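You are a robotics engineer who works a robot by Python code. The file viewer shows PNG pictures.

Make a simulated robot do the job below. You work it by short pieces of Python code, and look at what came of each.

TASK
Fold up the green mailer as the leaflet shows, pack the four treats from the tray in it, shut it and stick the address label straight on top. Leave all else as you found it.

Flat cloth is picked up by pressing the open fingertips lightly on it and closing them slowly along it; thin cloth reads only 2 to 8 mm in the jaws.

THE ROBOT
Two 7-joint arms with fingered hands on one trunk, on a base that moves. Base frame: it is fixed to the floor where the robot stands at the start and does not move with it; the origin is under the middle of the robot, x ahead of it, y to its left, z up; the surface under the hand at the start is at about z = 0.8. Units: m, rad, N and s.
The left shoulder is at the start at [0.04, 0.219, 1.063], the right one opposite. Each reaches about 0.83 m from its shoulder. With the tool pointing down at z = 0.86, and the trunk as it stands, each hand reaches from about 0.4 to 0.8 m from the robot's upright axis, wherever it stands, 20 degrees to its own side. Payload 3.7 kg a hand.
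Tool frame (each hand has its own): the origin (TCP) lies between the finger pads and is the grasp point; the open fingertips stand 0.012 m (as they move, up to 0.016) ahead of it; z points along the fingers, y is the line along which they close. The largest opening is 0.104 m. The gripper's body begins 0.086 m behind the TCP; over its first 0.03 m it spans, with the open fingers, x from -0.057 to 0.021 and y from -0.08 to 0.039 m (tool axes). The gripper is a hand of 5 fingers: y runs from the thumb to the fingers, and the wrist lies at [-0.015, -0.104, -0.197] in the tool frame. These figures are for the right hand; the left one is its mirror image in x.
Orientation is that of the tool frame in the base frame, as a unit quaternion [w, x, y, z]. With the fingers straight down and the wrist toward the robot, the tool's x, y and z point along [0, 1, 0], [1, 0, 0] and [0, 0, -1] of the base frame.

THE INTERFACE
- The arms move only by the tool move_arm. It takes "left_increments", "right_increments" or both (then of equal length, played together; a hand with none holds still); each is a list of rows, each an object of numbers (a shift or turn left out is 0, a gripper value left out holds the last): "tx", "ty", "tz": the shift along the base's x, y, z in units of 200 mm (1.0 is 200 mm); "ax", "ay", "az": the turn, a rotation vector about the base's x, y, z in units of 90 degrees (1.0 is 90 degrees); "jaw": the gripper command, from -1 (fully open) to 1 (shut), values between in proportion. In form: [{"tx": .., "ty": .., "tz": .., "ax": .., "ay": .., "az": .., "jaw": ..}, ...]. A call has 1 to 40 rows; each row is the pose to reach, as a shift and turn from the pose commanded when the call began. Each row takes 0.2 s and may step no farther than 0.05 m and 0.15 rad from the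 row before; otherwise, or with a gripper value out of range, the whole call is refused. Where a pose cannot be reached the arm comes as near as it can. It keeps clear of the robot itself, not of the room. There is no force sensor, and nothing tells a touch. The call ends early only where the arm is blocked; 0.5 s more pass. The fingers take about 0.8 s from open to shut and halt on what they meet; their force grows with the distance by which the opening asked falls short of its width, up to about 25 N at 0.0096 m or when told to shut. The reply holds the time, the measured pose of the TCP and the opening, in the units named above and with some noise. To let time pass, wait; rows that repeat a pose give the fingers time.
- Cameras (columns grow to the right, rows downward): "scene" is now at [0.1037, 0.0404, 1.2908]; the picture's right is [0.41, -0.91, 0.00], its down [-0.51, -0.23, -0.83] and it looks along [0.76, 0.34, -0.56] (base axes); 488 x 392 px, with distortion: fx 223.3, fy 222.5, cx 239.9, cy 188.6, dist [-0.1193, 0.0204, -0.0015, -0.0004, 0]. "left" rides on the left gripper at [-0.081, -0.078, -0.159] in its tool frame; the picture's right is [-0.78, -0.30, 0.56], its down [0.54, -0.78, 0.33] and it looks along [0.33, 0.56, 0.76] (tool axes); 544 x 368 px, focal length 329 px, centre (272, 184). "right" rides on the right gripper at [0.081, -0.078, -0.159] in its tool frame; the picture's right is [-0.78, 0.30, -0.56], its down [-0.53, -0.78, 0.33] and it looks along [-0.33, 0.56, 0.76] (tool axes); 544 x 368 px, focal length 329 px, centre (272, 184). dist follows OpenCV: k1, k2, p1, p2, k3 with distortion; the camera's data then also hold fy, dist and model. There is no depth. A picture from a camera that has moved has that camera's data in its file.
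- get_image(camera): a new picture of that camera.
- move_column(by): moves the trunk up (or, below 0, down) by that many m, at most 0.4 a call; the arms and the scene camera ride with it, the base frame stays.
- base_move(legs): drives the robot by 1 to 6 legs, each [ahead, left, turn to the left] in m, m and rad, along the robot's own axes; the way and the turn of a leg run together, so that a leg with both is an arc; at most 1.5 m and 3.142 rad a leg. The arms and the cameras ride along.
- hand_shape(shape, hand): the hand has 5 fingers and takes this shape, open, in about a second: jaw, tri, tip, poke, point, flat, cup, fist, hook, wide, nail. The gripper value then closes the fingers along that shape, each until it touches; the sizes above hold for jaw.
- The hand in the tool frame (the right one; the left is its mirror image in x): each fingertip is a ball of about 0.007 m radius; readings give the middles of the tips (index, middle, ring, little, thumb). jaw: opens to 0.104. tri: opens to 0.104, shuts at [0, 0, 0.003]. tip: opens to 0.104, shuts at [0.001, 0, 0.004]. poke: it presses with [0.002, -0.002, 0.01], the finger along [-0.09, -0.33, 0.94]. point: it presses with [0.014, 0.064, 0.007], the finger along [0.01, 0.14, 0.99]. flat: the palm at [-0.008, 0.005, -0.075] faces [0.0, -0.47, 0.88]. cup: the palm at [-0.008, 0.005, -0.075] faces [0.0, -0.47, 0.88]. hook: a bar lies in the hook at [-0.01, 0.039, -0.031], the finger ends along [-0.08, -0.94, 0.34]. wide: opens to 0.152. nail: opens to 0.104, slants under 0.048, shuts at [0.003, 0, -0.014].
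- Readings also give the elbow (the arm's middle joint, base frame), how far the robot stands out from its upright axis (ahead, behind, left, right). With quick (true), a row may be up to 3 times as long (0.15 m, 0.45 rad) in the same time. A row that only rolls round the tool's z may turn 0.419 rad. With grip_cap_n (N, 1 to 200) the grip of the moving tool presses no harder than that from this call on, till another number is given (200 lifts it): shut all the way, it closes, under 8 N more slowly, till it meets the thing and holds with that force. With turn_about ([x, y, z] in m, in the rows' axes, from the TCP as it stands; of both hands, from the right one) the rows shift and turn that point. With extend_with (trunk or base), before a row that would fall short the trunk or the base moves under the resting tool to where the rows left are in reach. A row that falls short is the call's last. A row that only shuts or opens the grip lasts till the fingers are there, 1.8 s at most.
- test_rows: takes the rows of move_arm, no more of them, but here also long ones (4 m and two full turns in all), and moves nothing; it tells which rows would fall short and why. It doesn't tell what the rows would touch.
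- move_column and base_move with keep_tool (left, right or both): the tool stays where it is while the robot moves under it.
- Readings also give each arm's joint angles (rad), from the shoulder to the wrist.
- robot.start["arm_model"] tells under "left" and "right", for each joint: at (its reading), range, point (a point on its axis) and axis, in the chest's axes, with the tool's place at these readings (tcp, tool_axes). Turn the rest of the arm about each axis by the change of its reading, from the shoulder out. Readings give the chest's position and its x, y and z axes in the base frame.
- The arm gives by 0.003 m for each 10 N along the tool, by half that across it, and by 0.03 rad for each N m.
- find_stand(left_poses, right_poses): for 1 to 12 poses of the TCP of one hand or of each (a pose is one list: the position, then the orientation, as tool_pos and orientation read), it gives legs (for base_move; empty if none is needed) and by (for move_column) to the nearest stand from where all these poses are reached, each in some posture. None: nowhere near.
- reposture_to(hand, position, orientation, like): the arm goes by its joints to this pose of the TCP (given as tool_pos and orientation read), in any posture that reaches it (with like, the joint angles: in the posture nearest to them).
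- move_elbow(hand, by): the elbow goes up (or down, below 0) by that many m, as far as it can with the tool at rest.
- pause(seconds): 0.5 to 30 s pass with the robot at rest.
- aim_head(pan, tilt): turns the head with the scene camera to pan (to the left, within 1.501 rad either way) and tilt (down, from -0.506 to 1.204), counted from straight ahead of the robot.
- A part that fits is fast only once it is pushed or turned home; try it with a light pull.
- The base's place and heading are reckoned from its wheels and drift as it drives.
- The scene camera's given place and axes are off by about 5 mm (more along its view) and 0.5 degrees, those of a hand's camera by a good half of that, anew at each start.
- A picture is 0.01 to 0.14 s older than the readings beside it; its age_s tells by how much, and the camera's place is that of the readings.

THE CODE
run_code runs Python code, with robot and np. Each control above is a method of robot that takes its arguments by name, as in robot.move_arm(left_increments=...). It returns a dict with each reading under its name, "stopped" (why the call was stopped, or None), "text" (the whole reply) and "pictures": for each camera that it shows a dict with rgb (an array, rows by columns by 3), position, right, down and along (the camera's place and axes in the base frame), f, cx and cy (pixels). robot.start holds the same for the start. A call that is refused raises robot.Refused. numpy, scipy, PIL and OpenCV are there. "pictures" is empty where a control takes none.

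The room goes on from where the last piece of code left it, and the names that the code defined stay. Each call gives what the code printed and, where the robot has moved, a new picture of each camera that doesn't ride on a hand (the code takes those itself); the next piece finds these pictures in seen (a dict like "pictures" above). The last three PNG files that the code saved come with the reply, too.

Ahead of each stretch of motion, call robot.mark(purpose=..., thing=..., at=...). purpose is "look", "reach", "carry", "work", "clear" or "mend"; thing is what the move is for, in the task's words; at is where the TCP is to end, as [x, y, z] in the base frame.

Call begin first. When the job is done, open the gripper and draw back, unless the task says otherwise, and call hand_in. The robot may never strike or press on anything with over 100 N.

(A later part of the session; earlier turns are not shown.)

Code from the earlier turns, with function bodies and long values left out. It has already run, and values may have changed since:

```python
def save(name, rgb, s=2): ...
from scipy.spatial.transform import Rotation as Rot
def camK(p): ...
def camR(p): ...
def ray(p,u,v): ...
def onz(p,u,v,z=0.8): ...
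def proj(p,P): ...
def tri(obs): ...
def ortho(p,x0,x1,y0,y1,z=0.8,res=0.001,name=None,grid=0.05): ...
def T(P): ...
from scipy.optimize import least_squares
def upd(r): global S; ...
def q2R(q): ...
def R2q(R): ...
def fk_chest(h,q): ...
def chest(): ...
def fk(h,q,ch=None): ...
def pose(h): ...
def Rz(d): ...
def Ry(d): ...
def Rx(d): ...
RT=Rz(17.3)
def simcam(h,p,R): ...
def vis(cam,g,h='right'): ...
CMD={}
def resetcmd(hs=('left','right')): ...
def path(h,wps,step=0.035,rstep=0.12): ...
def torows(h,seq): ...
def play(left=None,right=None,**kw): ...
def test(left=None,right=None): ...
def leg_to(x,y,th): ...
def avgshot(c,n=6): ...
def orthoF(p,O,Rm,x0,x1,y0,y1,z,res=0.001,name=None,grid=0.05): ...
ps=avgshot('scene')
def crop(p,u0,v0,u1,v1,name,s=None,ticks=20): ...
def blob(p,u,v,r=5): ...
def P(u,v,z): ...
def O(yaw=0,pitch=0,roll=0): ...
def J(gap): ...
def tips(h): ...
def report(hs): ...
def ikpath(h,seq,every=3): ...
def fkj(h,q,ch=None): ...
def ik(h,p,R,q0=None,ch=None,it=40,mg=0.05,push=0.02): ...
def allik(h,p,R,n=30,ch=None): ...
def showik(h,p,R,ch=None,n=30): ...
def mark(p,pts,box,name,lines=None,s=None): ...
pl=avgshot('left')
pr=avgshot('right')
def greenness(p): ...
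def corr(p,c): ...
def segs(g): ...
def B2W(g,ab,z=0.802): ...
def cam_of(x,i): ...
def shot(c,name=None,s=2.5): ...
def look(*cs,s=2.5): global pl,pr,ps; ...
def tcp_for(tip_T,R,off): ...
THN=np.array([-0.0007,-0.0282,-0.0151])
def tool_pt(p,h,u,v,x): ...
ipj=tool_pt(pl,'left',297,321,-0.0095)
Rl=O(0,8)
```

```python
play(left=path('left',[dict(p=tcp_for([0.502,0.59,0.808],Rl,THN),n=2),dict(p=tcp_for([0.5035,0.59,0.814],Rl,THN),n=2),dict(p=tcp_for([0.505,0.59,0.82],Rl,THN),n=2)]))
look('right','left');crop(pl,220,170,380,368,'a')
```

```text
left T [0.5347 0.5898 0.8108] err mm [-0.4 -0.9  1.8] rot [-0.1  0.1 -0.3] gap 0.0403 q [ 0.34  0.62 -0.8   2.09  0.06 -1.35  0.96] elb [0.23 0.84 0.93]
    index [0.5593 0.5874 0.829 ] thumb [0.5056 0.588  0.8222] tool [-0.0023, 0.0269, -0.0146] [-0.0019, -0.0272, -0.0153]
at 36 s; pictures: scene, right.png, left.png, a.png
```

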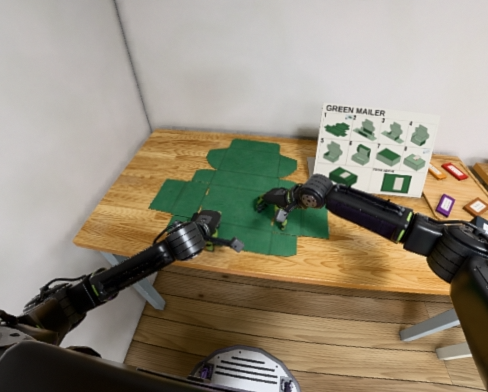

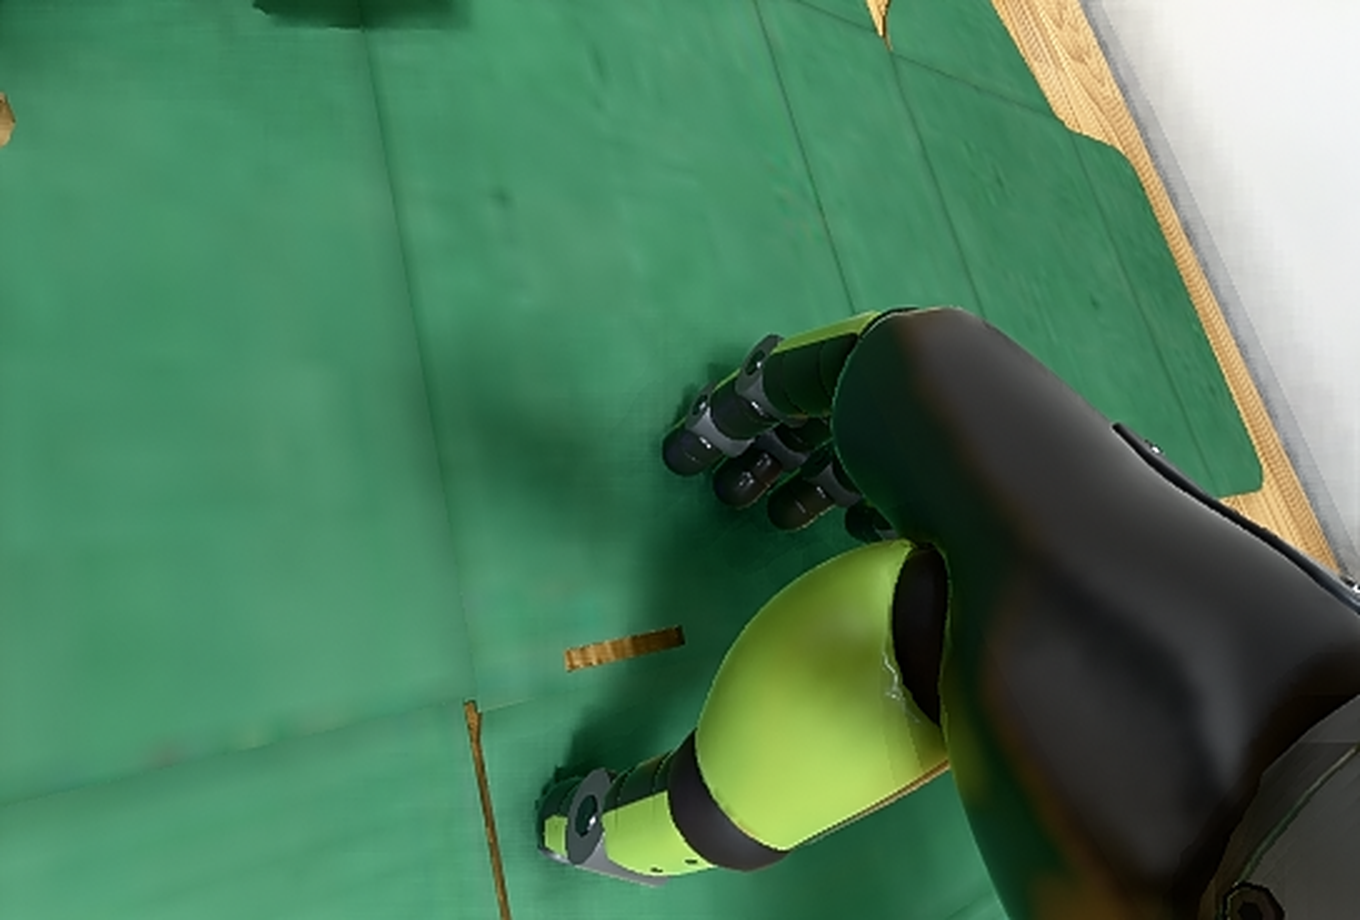

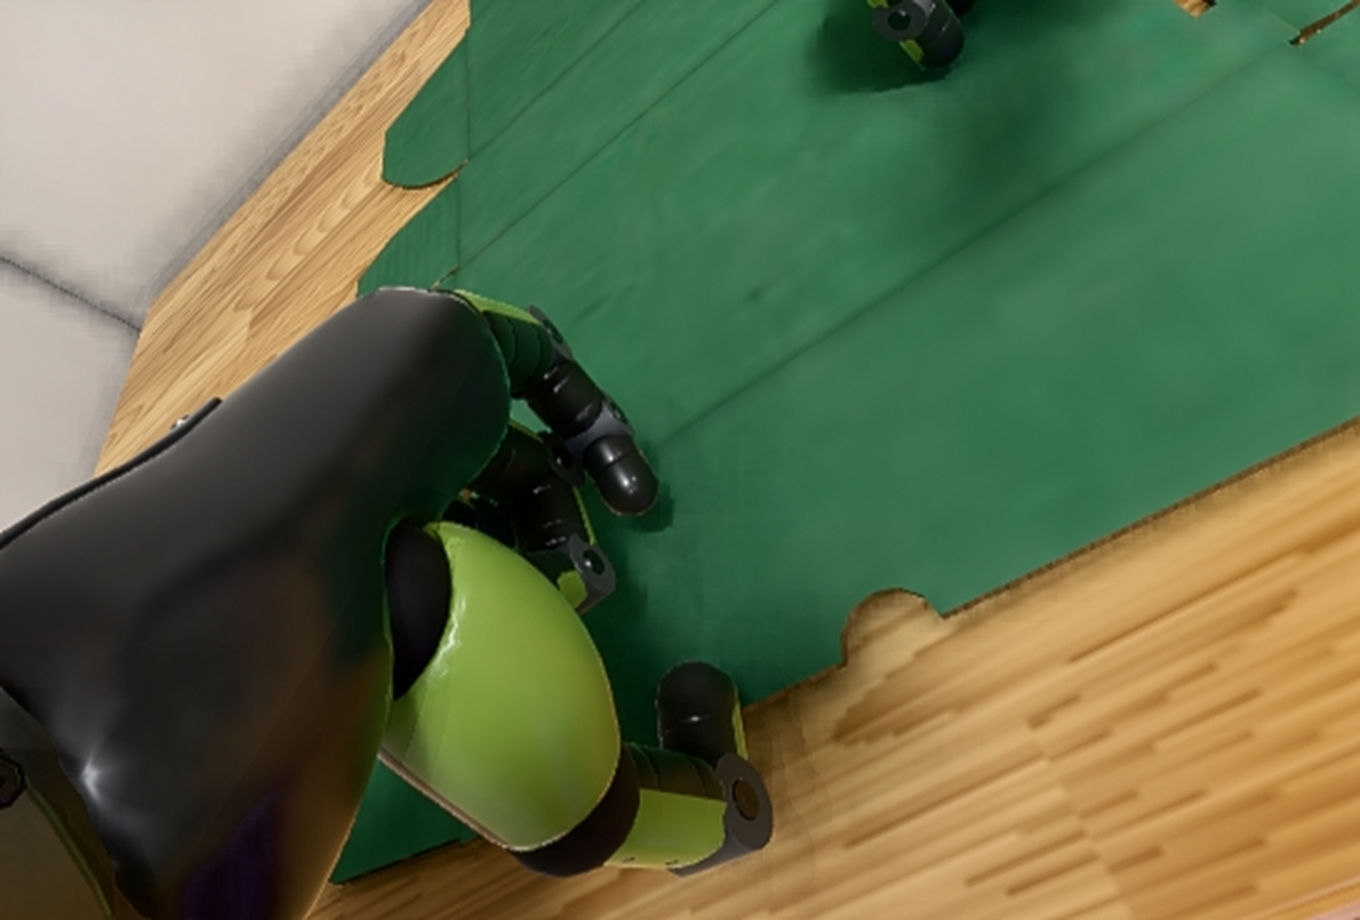

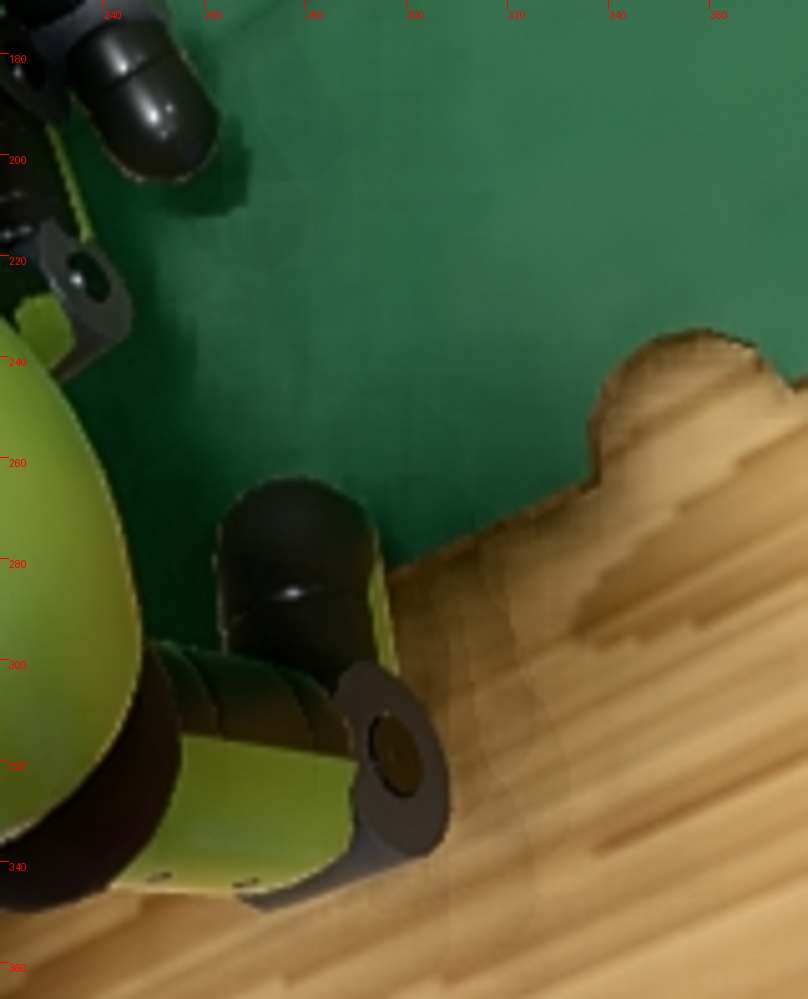

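```python
# panels in blank coords (a,b); each: parent, hinge point, outward dir, outline
A1,B1=0.081,0.129
def mk():
    Pn={}
    Pn['base']=(None,None,None,[(-A1,-B1),(-A1,B1),(A1,B1),(A1,-B1)])
    Pn['F']=('base',(-A1,0),(-1,0),[(-A1,-.1255),(-.1643,-.1255),(-.1643,-.011),(-.157,-.007),(-.155,0),(-.157,.007),(-.1643,.011),(-.1643,.1255),(-A1,.1255)])
    Pn['B']=('base',(A1,0),(1,0),[(A1,-.1255),(.1655,-.1255),(.1655,.1255),(A1,.1255)])
    Pn['L']=('B',(.1655,0),(1,0),[(.1655,-.1165),(.323,-.1165),(.323,.1165),(.1655,.1165)])
    Pn['T']=('L',(.323,0),(1,0),[(.323,-.111),(.38,-.111),(.393,-.106),(.399,-.093),(.399,.093),(.393,.106),(.38,.111),(.323,.111)])
    for n,s in(('l',1),('r',-1)):
        Pn['EF'+n]=('F',(0,s*.1255),(0,s),[(-.085,s*.1255),(-.162,s*.1255),(-.159,s*.179),(-.146,s*.202),(-.085,s*.202)])
        Pn['EB'+n]=('B',(0,s*.1255),(0,s),[(.085,s*.1255),(.162,s*.1255),(.159,s*.179),(.146,s*.202),(.085,s*.202)])
        Pn['S'+n]=('base',(0,s*B1),(0,s),[(-.083,s*B1),(-.083,s*.213),(.083,s*.213),(.083,s*B1)])
        Pn['R'+n]=('S'+n,(0,s*.213),(0,s),[(-.078,s*.213),(-.078,s*.219),(.078,s*.219),(.078,s*.213)])
        Pn['I'+n]=('R'+n,(0,s*.219),(0,s),[(-.078,s*.219),(-.075,s*.2988),(.075,s*.2988),(.078,s*.219)])
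        Pn['D'+n]=('L',(0,s*.1165),(0,s),[(.167,s*.1165),(.172,s*.137),(.186,s*.157),(.21,s*.176),(.236,s*.19),(.292,s*.19),(.317,s*.1165)])
    return Pn
PN=mk()
def frames(m):
    Rb=Rz(m['th'])@Ry(m.get('tilt',0))@Rx(m.get('roll',0));F={'base':(Rb,np.array([m['u'],m['v'],m.get('z',0.802)]))}
    for k,(par,hp,d,ol) in PN.items():
        if par is None:continue
        ax=np.cross([d[0],d[1],0],[0,0,1]);Rk=Rot.from_rotvec(ax*np.radians(m.get(k,0))).as_matrix();h=np.array([hp[0],hp[1],0]);Rp,tp=F[par];F[k]=(Rp@Rk,tp+Rp@(h-Rk@h))
    return F
def mp(m,k,a,b,c=0):
    R,t=frames(m)[k];return R@np.array([a,b,c])+t
def outlines(m,only=None):
    F=frames(m);return [np.array([F[k][0]@[a,b,0]+F[k][1] for a,b in PN[k][3]+PN[k][3][:1]]) for k in PN if only is None or k in only]
def over(p,m,name,box=None,pts=[],only=None):
    mark(p,pts,box or (0,0,p['rgb'].shape[1],p['rgb'].shape[0]),name,outlines(m,only))
def fitpts(m,free,obs,verbose=True,prior=None):
    """obs: (cam,panel,a,b,u,v) points, or (cam,panel,(a,b),(a,b),u,v) point on a line"""
    sc=np.array([0.001 if k in 'uvz' else 1. for k in free]);x0=np.array([m.get(k,0.802 if k=='z' else 0) for k in free],float)
    def f(x):
        mm=dict(m,**dict(zip(free,x0+x*sc)));F=frames(mm);r=[]
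        for p,k,a,b,u,v in obs:
            R,t=F[k]
            if np.isscalar(a):r+=list(proj(p,RT@(R@[a,b,0]+t))-[u,v])
            else:
                a,b=np.array(a),np.array(b);o=T(p['position']);n=np.cross(R@[*a,0]+t-o,R@[*b,0]+t-o);r.append(p['f']*(T(ray(p,u,v))@n)/np.linalg.norm(n))
        return np.r_[r,x*0.01]
    s=least_squares(f,np.zeros(len(free)));mm=dict(m,**dict(zip(free,x0+s.x*sc)))
    if verbose:print({k:round(float(mm[k]),4) for k in free},np.round(s.fun[:-len(free)],1))
    return mm
def X(u,v,s=2.5):return (u/s-.3,v/s-.3)
M=dict(u=0.6635,v=0.548,th=0.)
obs=[(pr,'base',-.0432,-.1226,*X(623,649)),(pr,'base',-.083,-.127,*X(471,706)),(pr,'base',(-A1,-.1),(-A1,.1),*X(365,50)),(pr,'B',(.1655,-.1),(.1655,.1),*X(893,60)),
     (pl,'base',(-A1,-.1),(-A1,.1),*X(700,415)),(pl,'base',-.083,-.127,*X(1295,42)),(pl,'B',.1655,.1255,*X(465,165)),
     (pl,'F',-.1643,-.011,*X(943,615)),(pl,'F',-.1643,.011,*X(843,660)),(pl,'F',(-.1643,-.1),(-.1643,.1),*X(1355,417))]
M=fitpts(M,['u','v','th','F'],obs);look('scene');over(pl,M,'a');over(ps,M,'b',(130,120,350,280))
```

```text
{'u': 0.6727, 'v': 0.5424, 'th': -3.3155, 'F': -1.1296} [ 0.1  0.8 -1.7  0.2 -0.6 -0.7 -0.5 -0.5 -2.4 -2.1  0.9 -1.5  0.1  0.6 -0.1  0.7]
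at 36 s; pictures: scene.png, a.png, b.png
```

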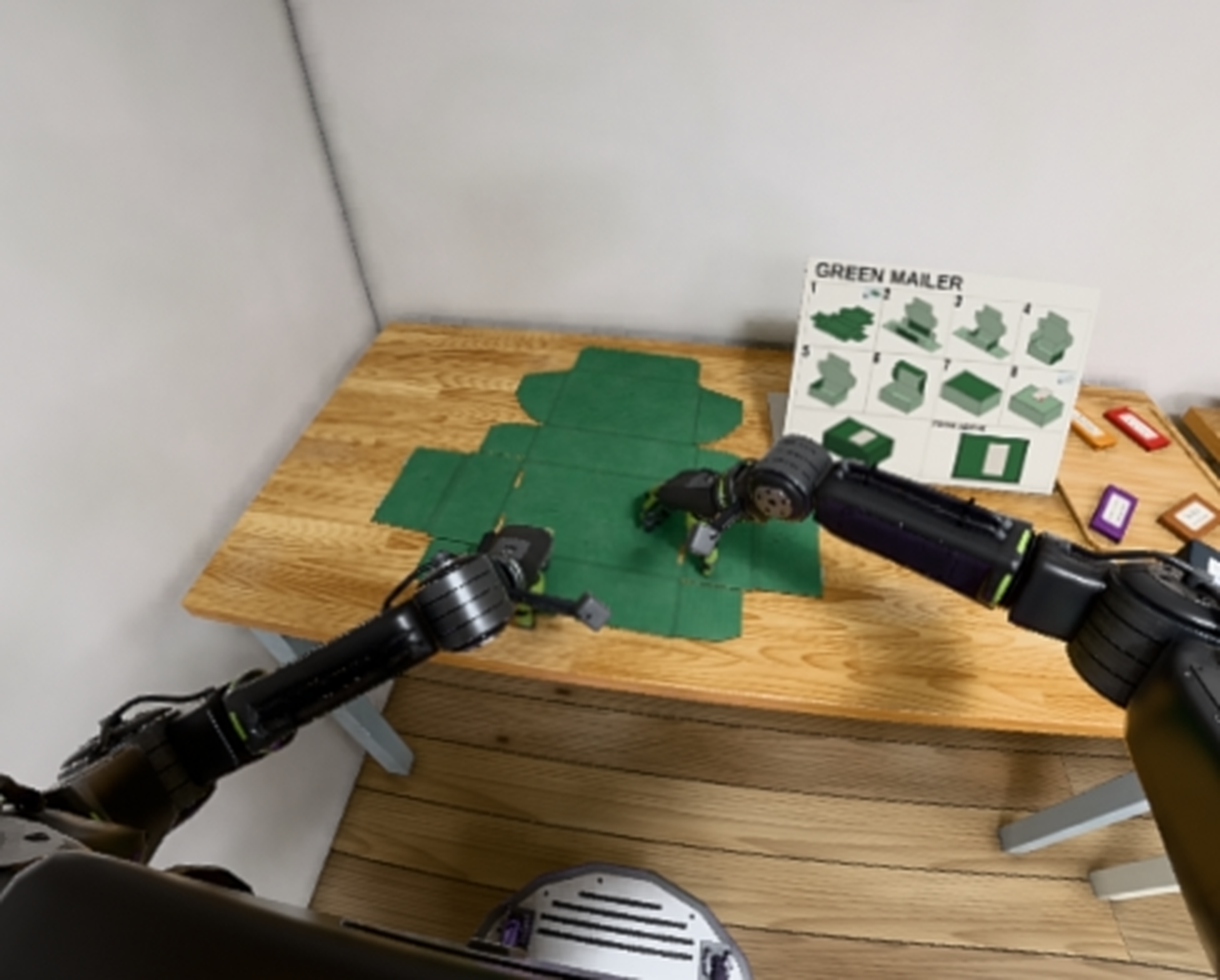

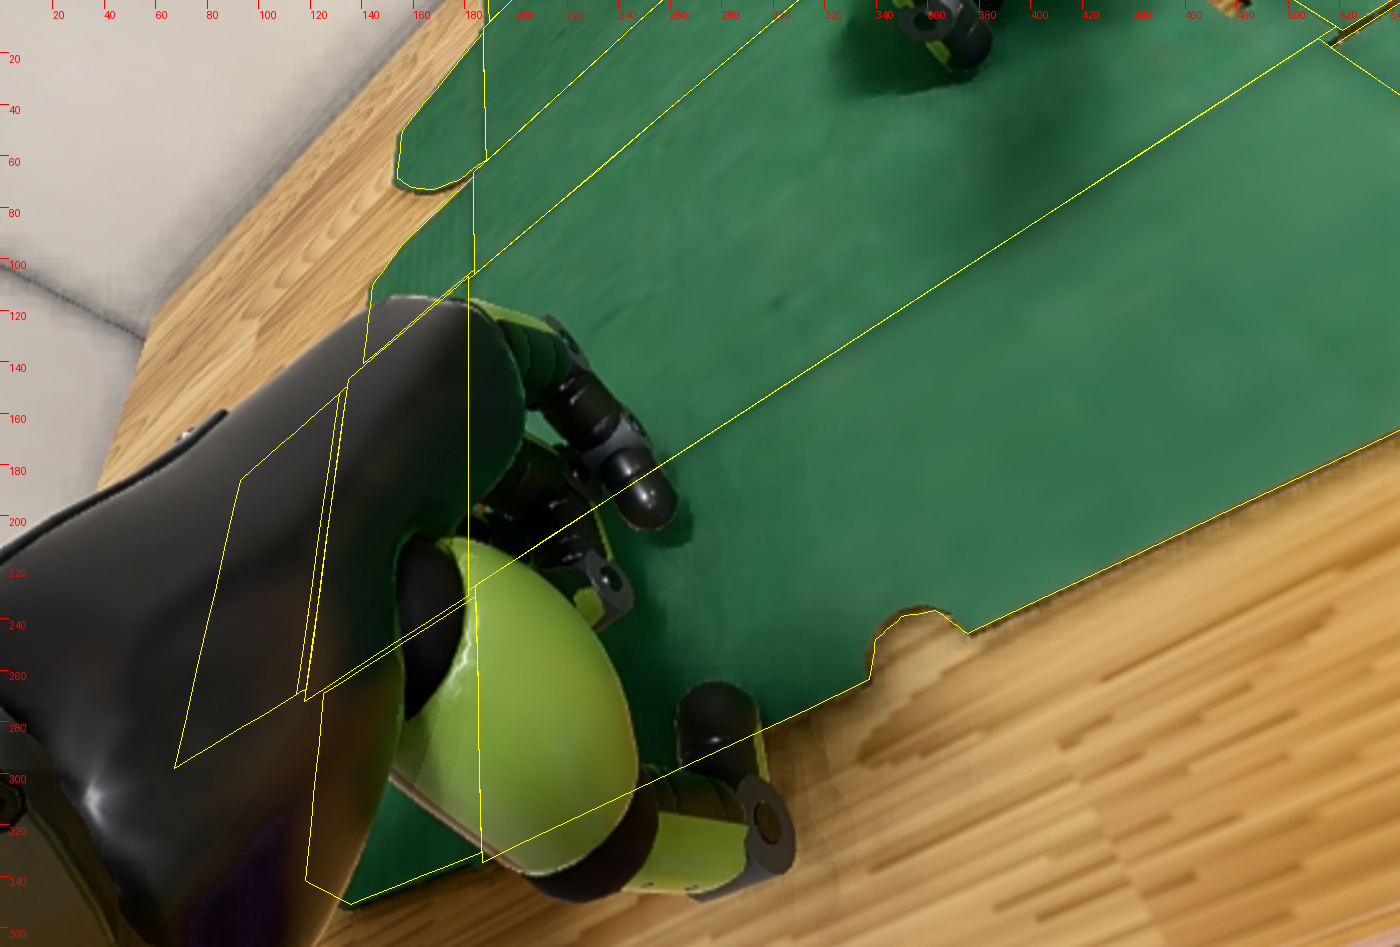

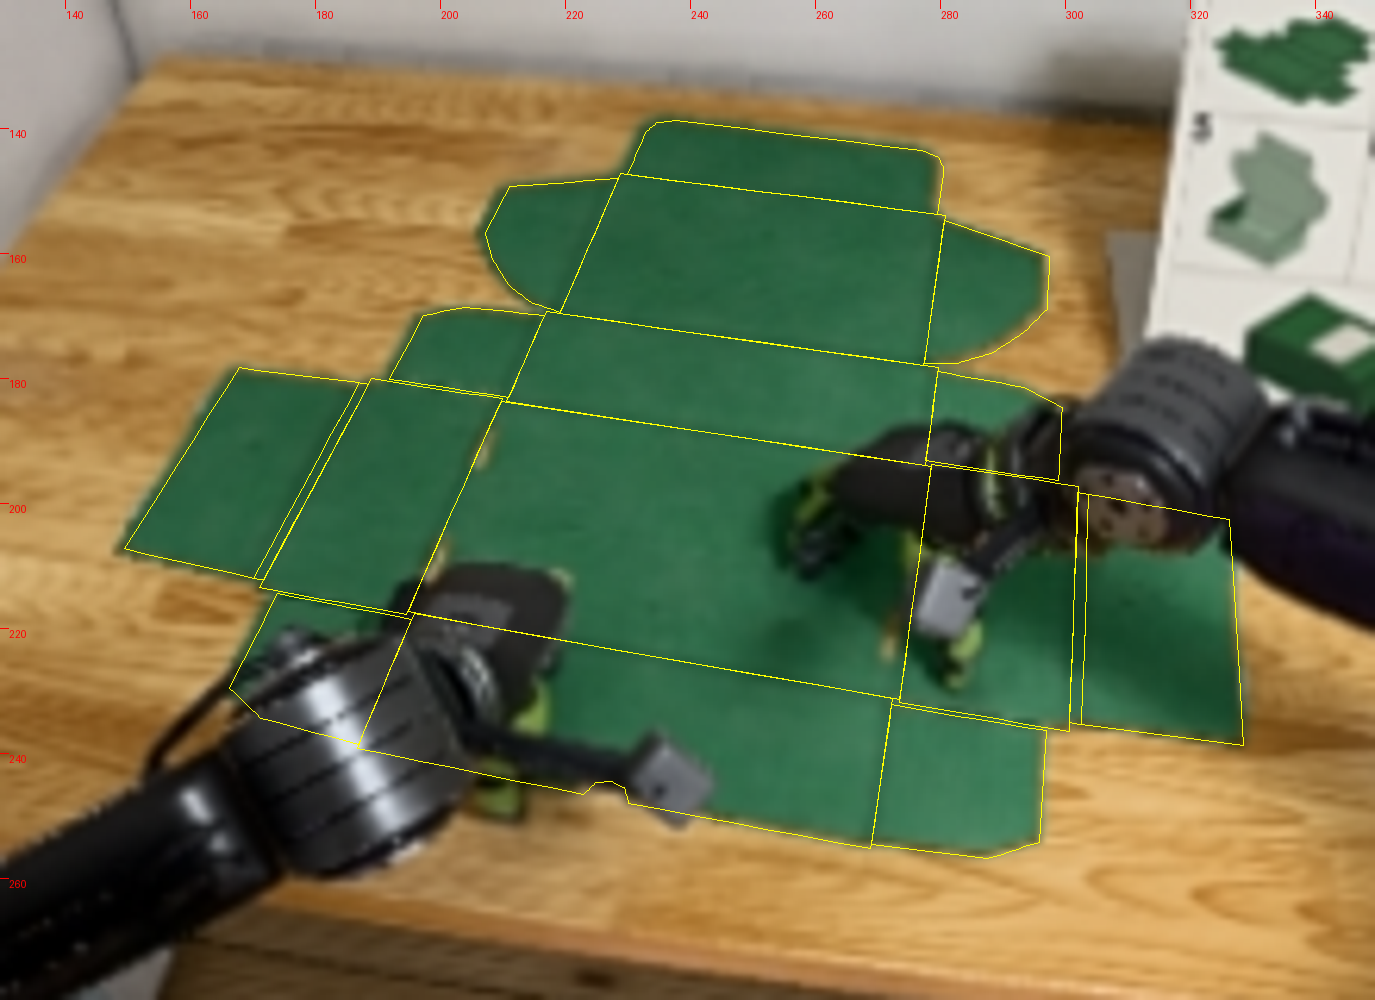

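```python
IXN=np.array([-0.0023,0.0269,-0.0146]);IXJ=np.array([0.0058,0.0475,0.0034])
Rl=O(0,-8);Rr=O(0,-6)
sl=path('left',[dict(p=CMD['left']['p']+P(0.02,0.02,0.03),n=1),dict(p=tcp_for([0.77,0.795,0.845],Rl,IXN),R=Rl,n=8),dict(p=tcp_for([0.784,0.80,0.82],Rl,IXN),n=1),dict(p=tcp_for([0.784,0.80,0.809],Rl,IXN),n=1)])
sr=path('right',[dict(p=CMD['right']['p']+P(0.005,-0.005,0.025),n=1),dict(p=tcp_for([0.745,0.30,0.845],Rr,IXJ),R=Rr,n=8),dict(p=tcp_for([0.753,0.295,0.82],Rr,IXJ),n=1),dict(p=tcp_for([0.753,0.295,0.809],Rr,IXJ),n=1)])
r=test(left=sl+[(tcp_for([0.656,0.80,0.805],Rl,IXN),Rl,sl[-1][2])],right=sr+[(tcp_for([0.654,0.295,0.805],Rr,IXJ),Rr,sr[-1][2])])
if r['text'].startswith('every row'):
    robot.mark(purpose='reach',thing='side flaps of the green mailer',at=sr[-1][0].tolist())
    play(left=sl,right=sr);look('left','right')
```

```text
every row is in reach
left fingertips at the last pose, as now bent (base frame): [[0.389, 0.958, 0.806], [0.361, 0.961, 0.843], [0.353, 0.975, 0.853], [0.351, 0.986, 0.859], [0.338, 0.942, 0.815]]
right fingertips at the last pose, as now bent (base frame): [[0.535, 0.476, 0.805], [0.541, 0.46, 0.805], [0.547, 0.445, 0.808], [0.553, 0.43, 0.822], [0.449, 0.443, 0.815]]
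left T [0.7568 0.8019 0.8014] err mm [ 1.5 -0.4  3.1] rot [-0.   0.4  0.2] gap 0.0403 q [ 1.06  0.43 -0.67  0.55  0.81 -0.98 -0.07] elb [0.39 0.78 1.05]
    index [0.7853 0.7994 0.8099] thumb [0.7321 0.8    0.8205] tool [-0.0026, 0.0269, -0.0126] [-0.0019, -0.0272, -0.0153]
right T [0.7045 0.2885 0.8173] err mm [-1.7 -0.7 -0. ] rot [ 0.1  0.3 -0. ] gap 0.0806 q [ 1.18  0.48 -1.42  1.23  0.85 -1.04  0.87] elb [0.39 0.09 1.07]
    index [0.7498 0.2941 0.8086] thumb [0.6572 0.2888 0.8189] tool [0.0057, 0.046, 0.0037] [0.0003, -0.0471, 0.0036]
at 38 s; pictures: scene, left.png, right.png
```

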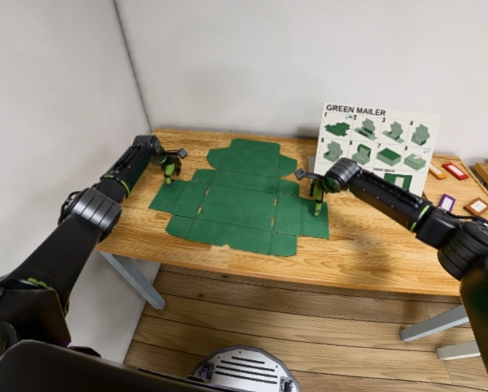

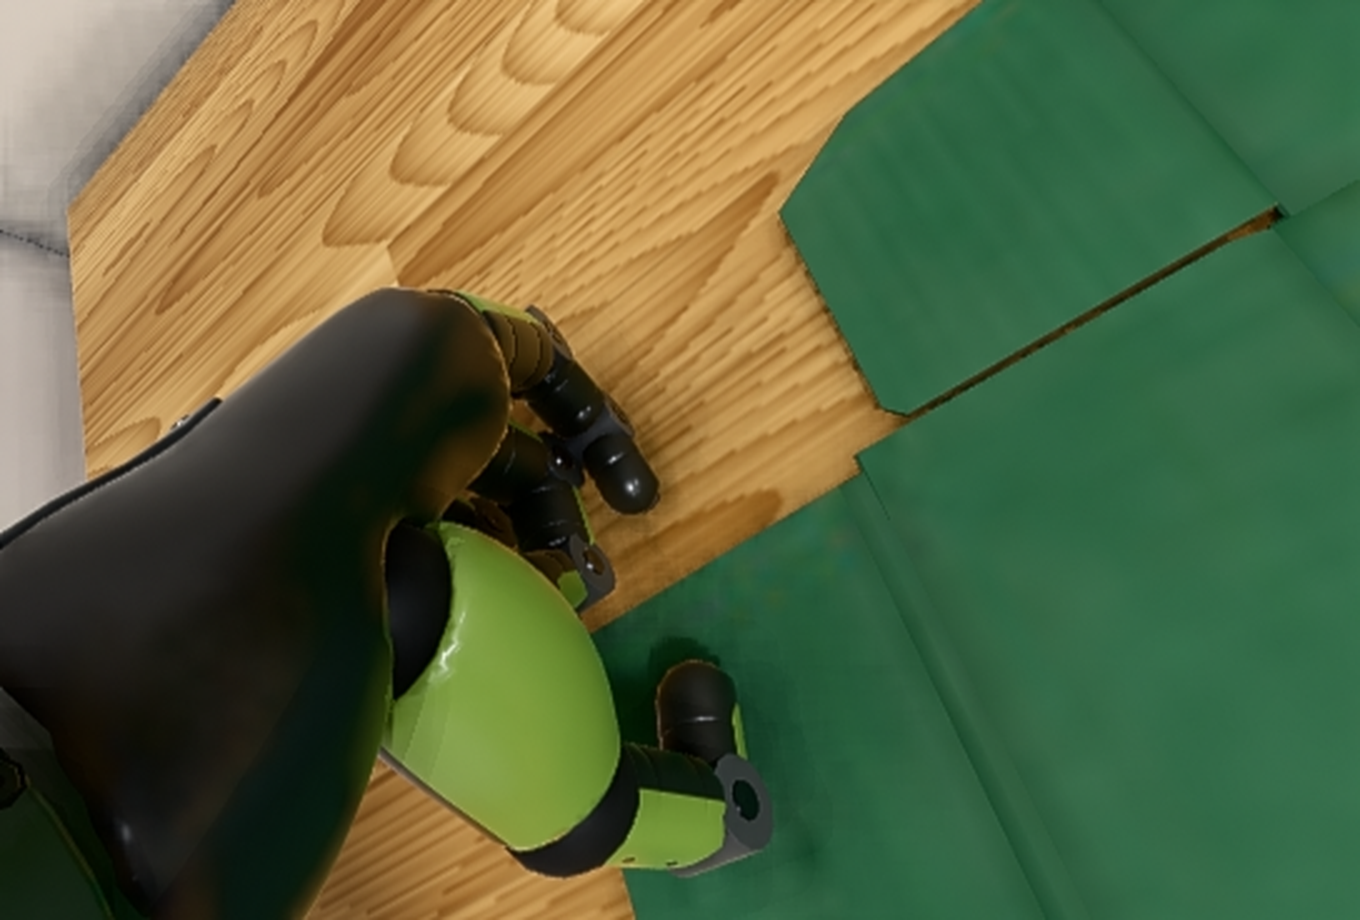

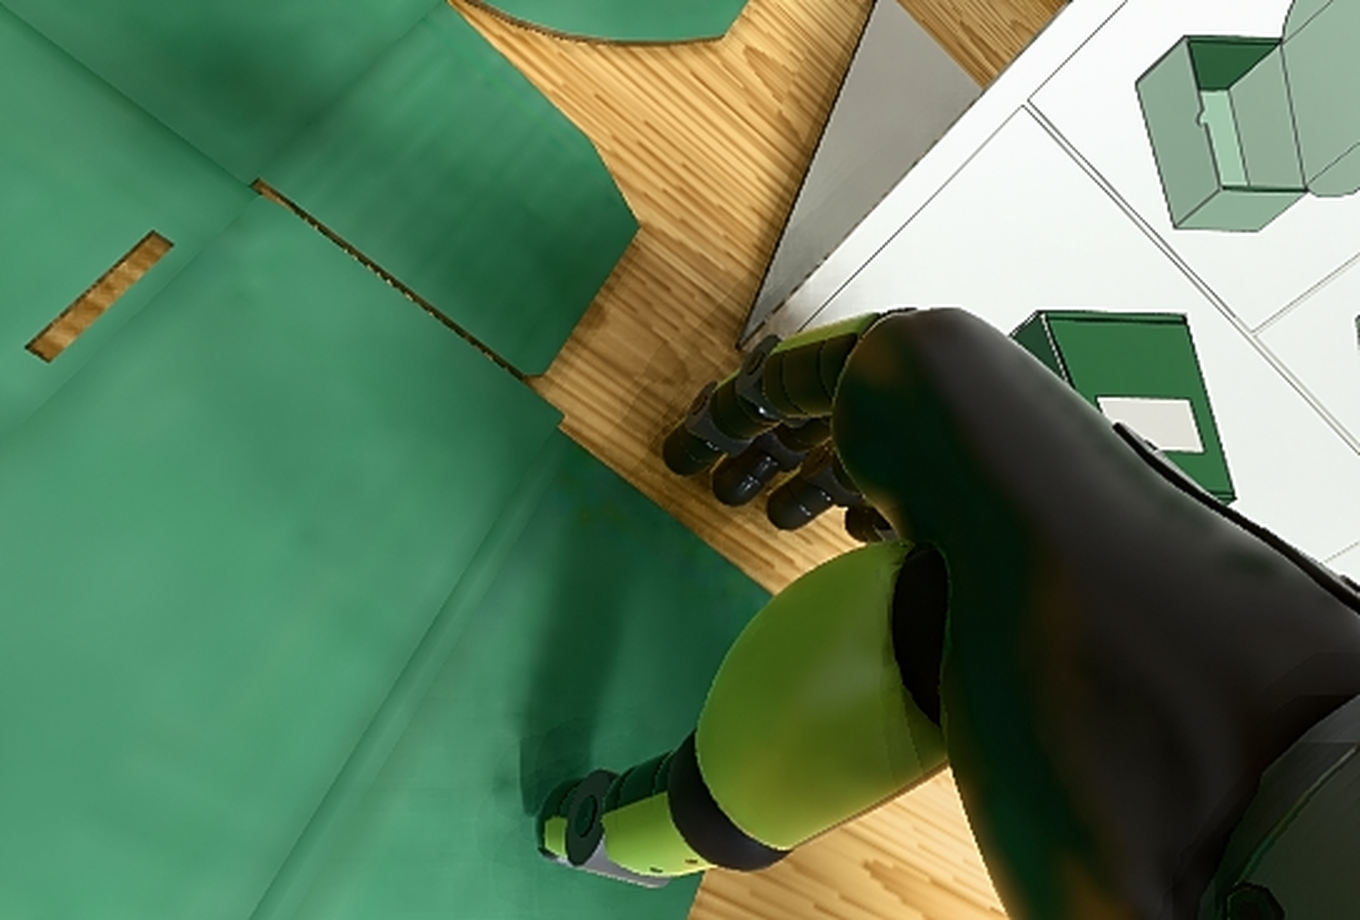

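```python
sl=path('left',[dict(p=tcp_for([0.778,0.80,0.8058],Rl,IXN),n=1),dict(p=tcp_for([0.74,0.80,0.8058],Rl,IXN),n=3),dict(p=tcp_for([0.654,0.80,0.8058],Rl,IXN),n=6)])
sr=path('right',[dict(p=tcp_for([0.751,0.295,0.8052],Rr,IXJ),n=1),dict(p=tcp_for([0.738,0.295,0.8052],Rr,IXJ),n=3),dict(p=tcp_for([0.654,0.295,0.8052],Rr,IXJ),n=6)])
robot.mark(purpose='carry',thing='green mailer (slide it to the table edge)',at=sr[-1][0].tolist())
play(left=sl,right=sr);look('left','right','scene')
```

```text
left T [0.6247 0.8015 0.7969] err mm [-0.6 -0.8  1.8] rot [0.  0.1 0.2] gap 0.0415 q [ 0.6   0.83 -0.61  1.46  0.8  -1.14  0.35] elb [0.26 0.89 1.01]
    index [0.653  0.8004 0.8066] thumb [0.5989 0.7996 0.8157] tool [-0.0012, 0.0266, -0.0136] [-0.0018, -0.0282, -0.015]
right T [0.6088 0.2883 0.8167] err mm [ 1.7 -0.9  3.2] rot [ 0.  -0.4 -0. ] gap 0.0802 q [ 1.13  0.69 -1.48  1.71  0.7  -1.17  1.16] elb [0.35 0.03 1.07]
    index [0.6554 0.2954 0.8081] thumb [0.5615 0.2886 0.8177] tool [0.0071, 0.0472, 0.004] [0.0003, -0.0471, 0.0036]
at 41 s; pictures: scene, left.png, right.png, scene.png
```

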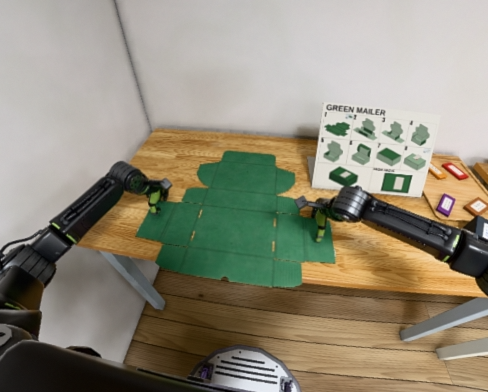

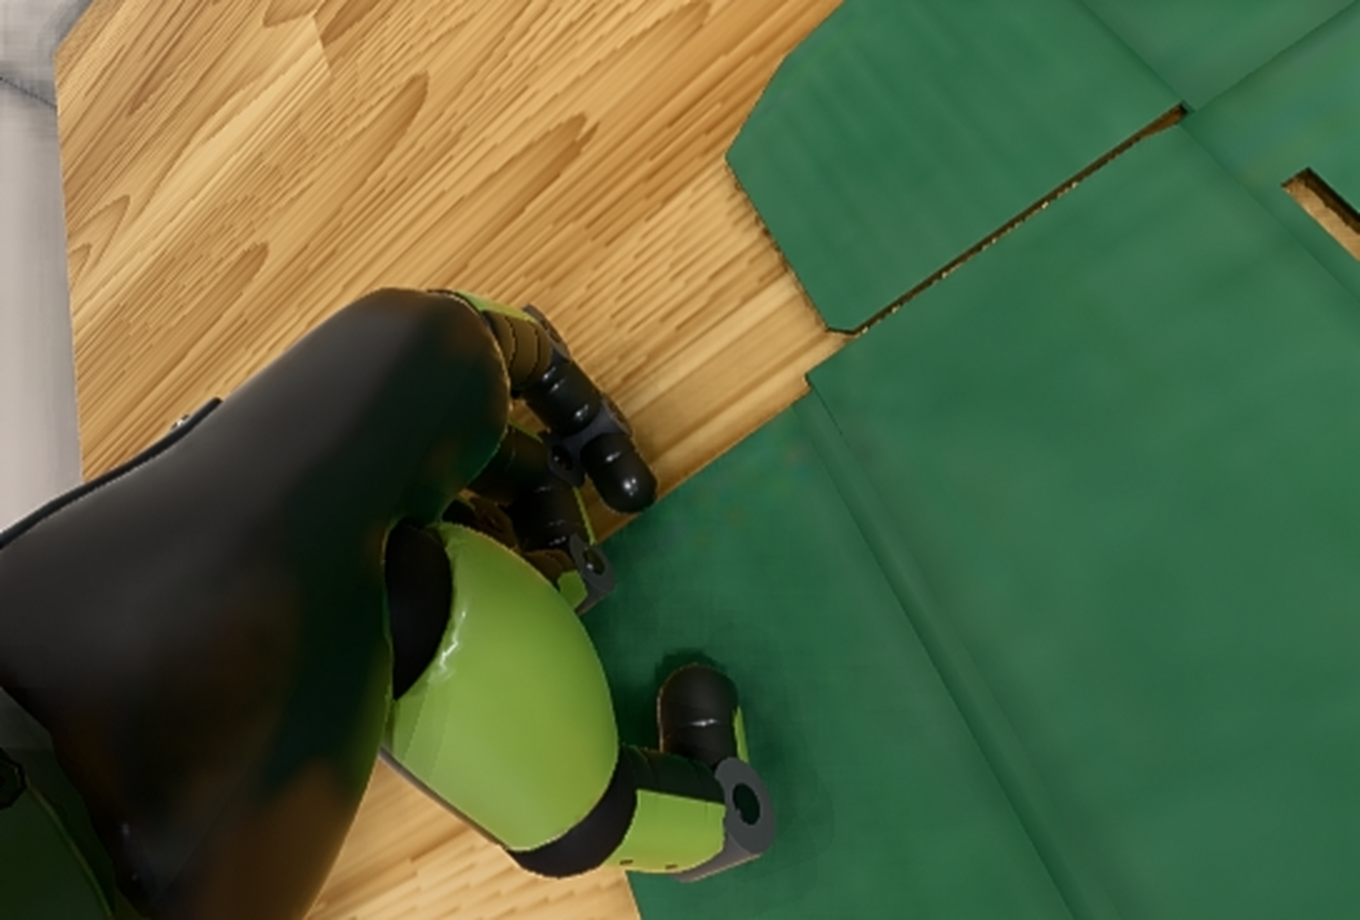

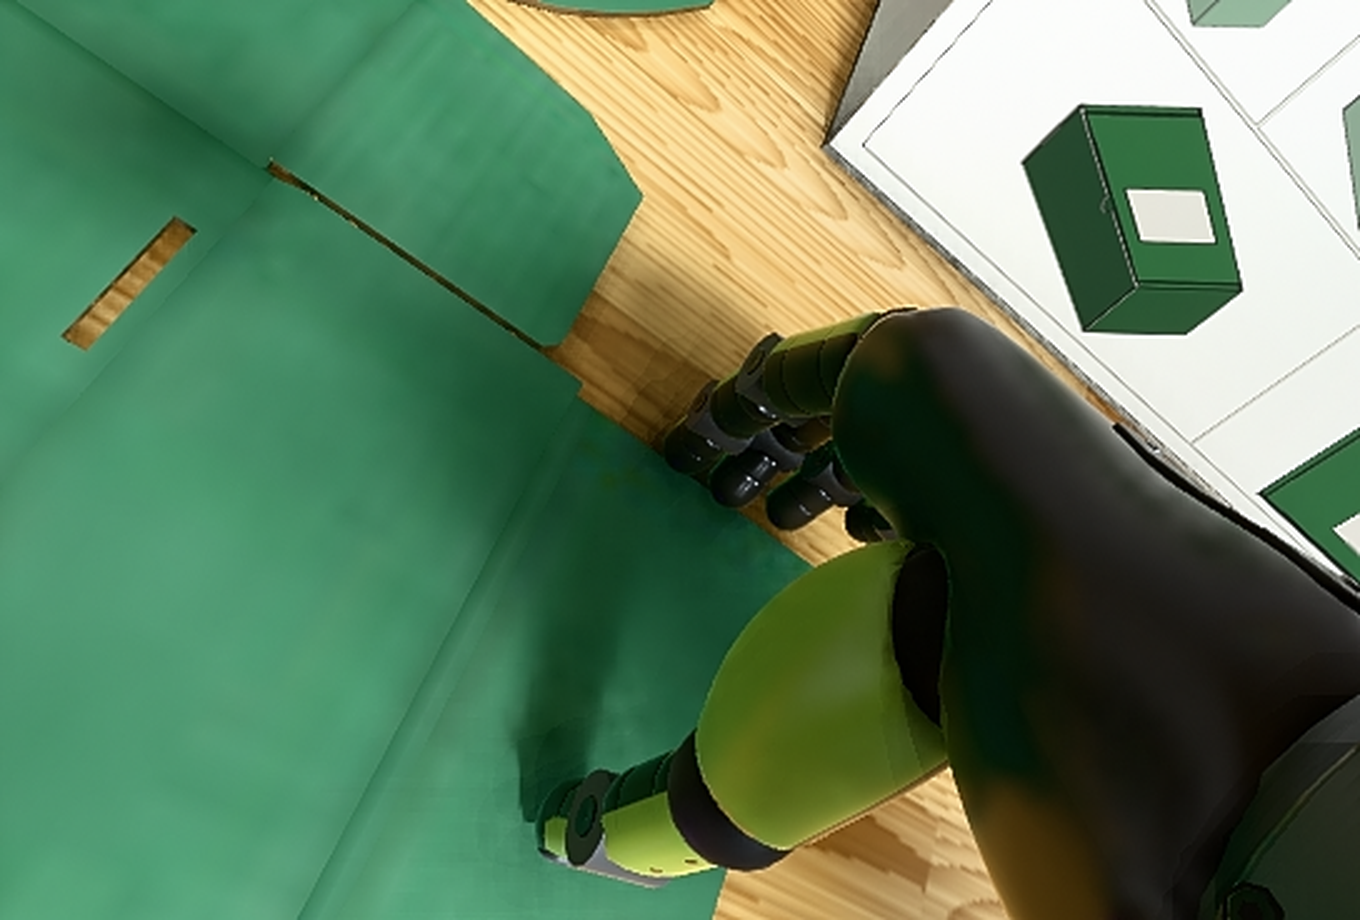

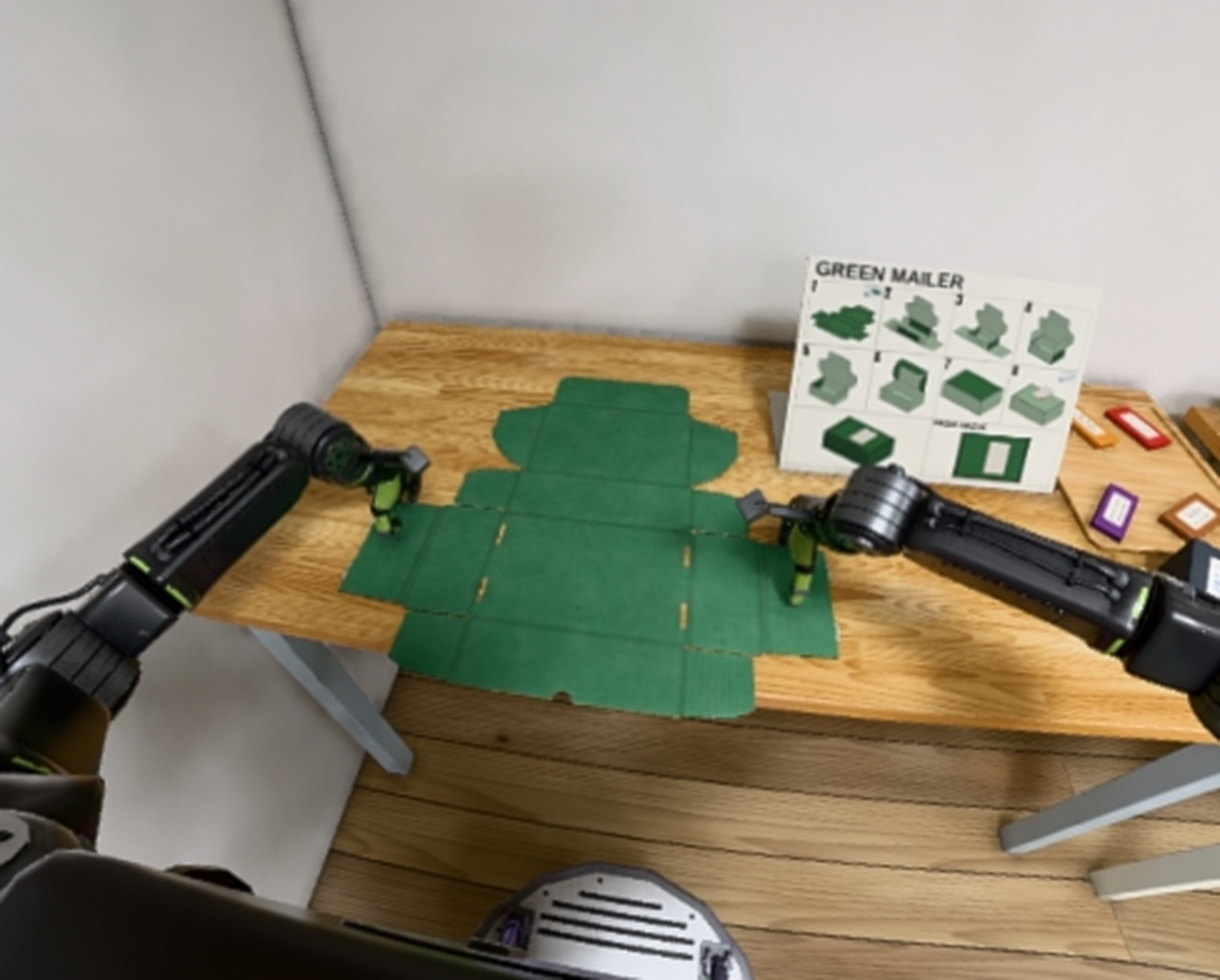

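```python
obs=[(pl,'base',.083,.127,*X(1184,112)),(pl,'Sl',.083,.213,*X(806,374)),(pr,'base',.083,-.127,*X(273,170)),(pr,'Sr',.083,-.213,*X(582,382)),(pr,'base',.0432,-.1226,*X(130,283)),
     (ps,'base',-.0432,-.1226,*X(684,615)),(ps,'base',-.0432,.1226,*X(484,587)),(ps,'base',.0432,.1226,*X(501,533))]
M=fitpts(dict(u=.57,v=.545,th=0),['u','v','th'],obs)
def B(a,b,z,m=None):
    m=m or M;return Rz(m['th'])@np.array([a,b,0])+[m['u'],m['v'],z]
def OB(yaw=0,pitch=0,roll=0):return O(yaw+M['th'],pitch,roll)
def Pv(x):return RT@np.array(x,float)
def fw(phi,r,b,off=0.009):
    f=np.radians(phi);return B(-A1-r*np.cos(f)-off*np.sin(f),b,0.801+r*np.sin(f)-off*np.cos(f))
bl=0.085;Rl=OB(-8,26)
sl=path('left',[dict(p=CMD['left']['p']+P(0.003,0,0.03),n=1),dict(p=tcp_for(B(-.14,.16,.86),OB(-8,10),THN),R=OB(-8,10),n=6),dict(p=tcp_for(B(-.183,bl+.01,.825),Rl,THN),R=Rl,n=3),dict(p=tcp_for(B(-.183,bl,.787),Rl,THN),n=2)])
sr=path('right',[dict(p=CMD['right']['p']+P(0.003,0,0.025),n=1),dict(p=Pv(B(.035,-.06,.835)),R=OB(65),j=J(.055),n=9),dict(p=Pv(B(.035,-.055,.811)),n=2)])
def arcF(phis):
    w=[]
    for phi in phis:
        R=OB(-8,np.interp(phi,[0,125],[26,5]));w.append(dict(p=tcp_for(fw(phi,np.interp(phi,[0,40],[.073,.067]),bl),R,THN),R=R,n=1))
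    return w
ext=path('left',[dict(p=sl[-1][0],R=Rl,n=1)]+arcF(range(0,126,12)))[1:]
r=test(left=sl+ext,right=sr)
```

```text
{'u': 0.5731, 'v': 0.5375, 'th': 0.5899} [ 0.9 -1.8 -0.5  0.6 -2.  -0.9  0.3  0.4  0.4 -0.5  0.6  0.4 -0.1  1.3  0.4  0.9]
every row is in reach
left fingertips at the last pose, as now bent (base frame): [[0.363, 0.755, 0.87], [0.328, 0.759, 0.9], [0.32, 0.774, 0.908], [0.318, 0.785, 0.914], [0.309, 0.745, 0.865]]
right fingertips at the last pose, as now bent (base frame): [[0.437, 0.689, 0.807], [0.453, 0.686, 0.807], [0.47, 0.686, 0.811], [0.486, 0.684, 0.825], [0.432, 0.595, 0.808]]
at 41 s; pictures: scene
```

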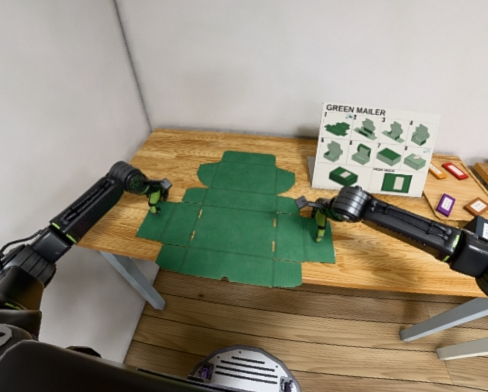

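```python
Rl=OB(-8,29)
sl=path('left',[dict(p=CMD['left']['p']+P(0.003,0,0.03),n=1),dict(p=tcp_for(B(-.14,.16,.86),OB(-8,10),THN),R=OB(-8,10),n=6),dict(p=tcp_for(B(-.183,bl+.01,.825),Rl,THN),R=Rl,n=3),dict(p=tcp_for(B(-.183,bl,.786),Rl,THN),n=2)])
robot.mark(purpose='reach',thing='front wall of the green mailer',at=sl[-1][0].tolist())
play(left=sl,right=sr);look('left')
```

```text
left T [0.4207 0.6161 0.7877] err mm [-0.3 -1.1  1.2] rot [0.2 0.3 0.2] gap 0.0409 q [-0.44  0.72 -0.57  2.27 -0.75 -0.76  1.21] elb [0.04 0.87 0.95]
    index [0.4372 0.6127 0.8124] thumb [0.3888 0.6183 0.7873] tool [-0.0012, 0.0266, -0.0136] [-0.0018, -0.0282, -0.015]
right T [0.6094 0.4833 0.8146] err mm [0.7 0.5 3.6] rot [ 0.2 -0.1  0.2] gap 0.0542 q [ 1.19  0.3  -1.53  1.29  1.37 -0.76 -0.21] elb [0.41 0.15 1.07]
    index [0.6174 0.5163 0.8106] thumb [0.5952 0.451  0.8111] tool [0.0062, 0.0333, 0.0041] [-0.0003, -0.0353, 0.0034]
at 44 s; pictures: scene, left.png
```

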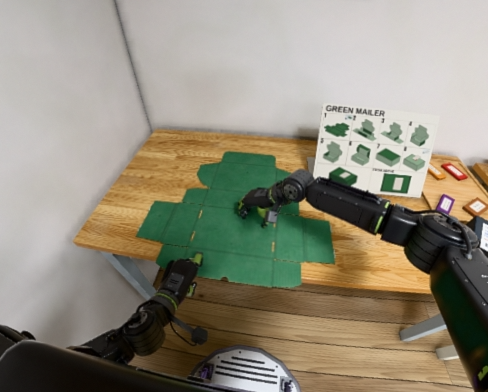

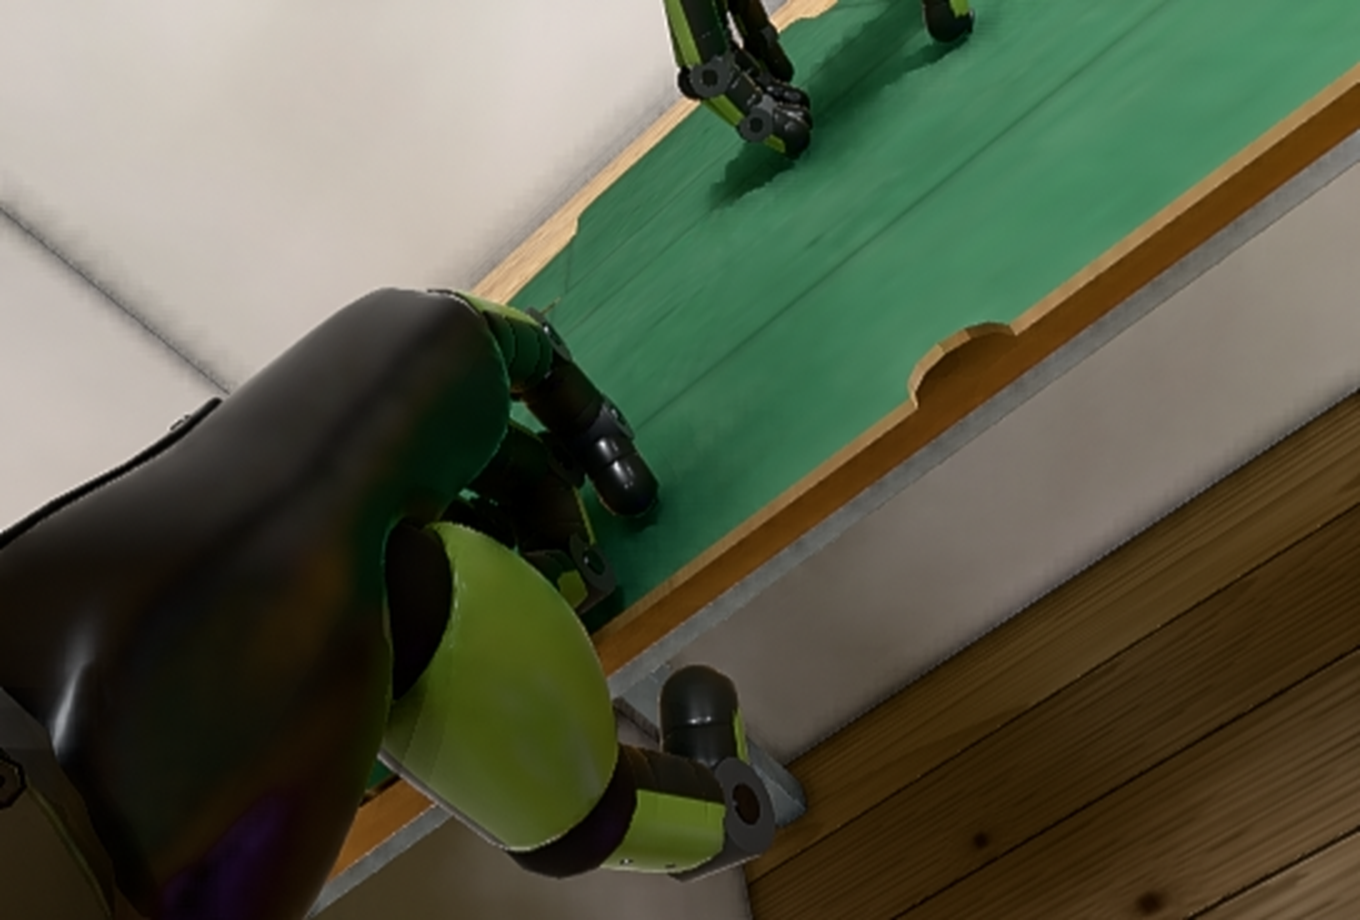

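```python
def arcF(phis):
    w=[]
    for phi in phis:
        R=OB(-8,np.interp(phi,[0,125],[29,5]));w.append(dict(p=tcp_for(fw(phi,np.interp(phi,[0,40],[.073,.067]),bl,0.010),R,THN),R=R,n=1))
    return w
robot.mark(purpose='work',thing='front wall of the green mailer (fold up)',at=arcF([120])[0]['p'].tolist())
play(left=path('left',[dict(p=tcp_for(B(-.154,bl,.786),Rl,THN),n=2)]+arcF([5,15,27,39,51,63])));look('left','right','scene')
```

```text
left T [0.481  0.6178 0.8501] err mm [-2.1 -0.1  0.2] rot [ 0.3  0.2 -0.3] gap 0.0409 q [ 0.04  0.79 -0.61  2.38 -0.02 -1.18  0.87] elb [0.15 0.88 0.95]
    index [0.5022 0.6137 0.8707] thumb [0.4497 0.6202 0.8564] tool [-0.0012, 0.0266, -0.0136] [-0.0018, -0.0282, -0.015]
at 46 s; pictures: scene, left.png, right.png, scene.png
```

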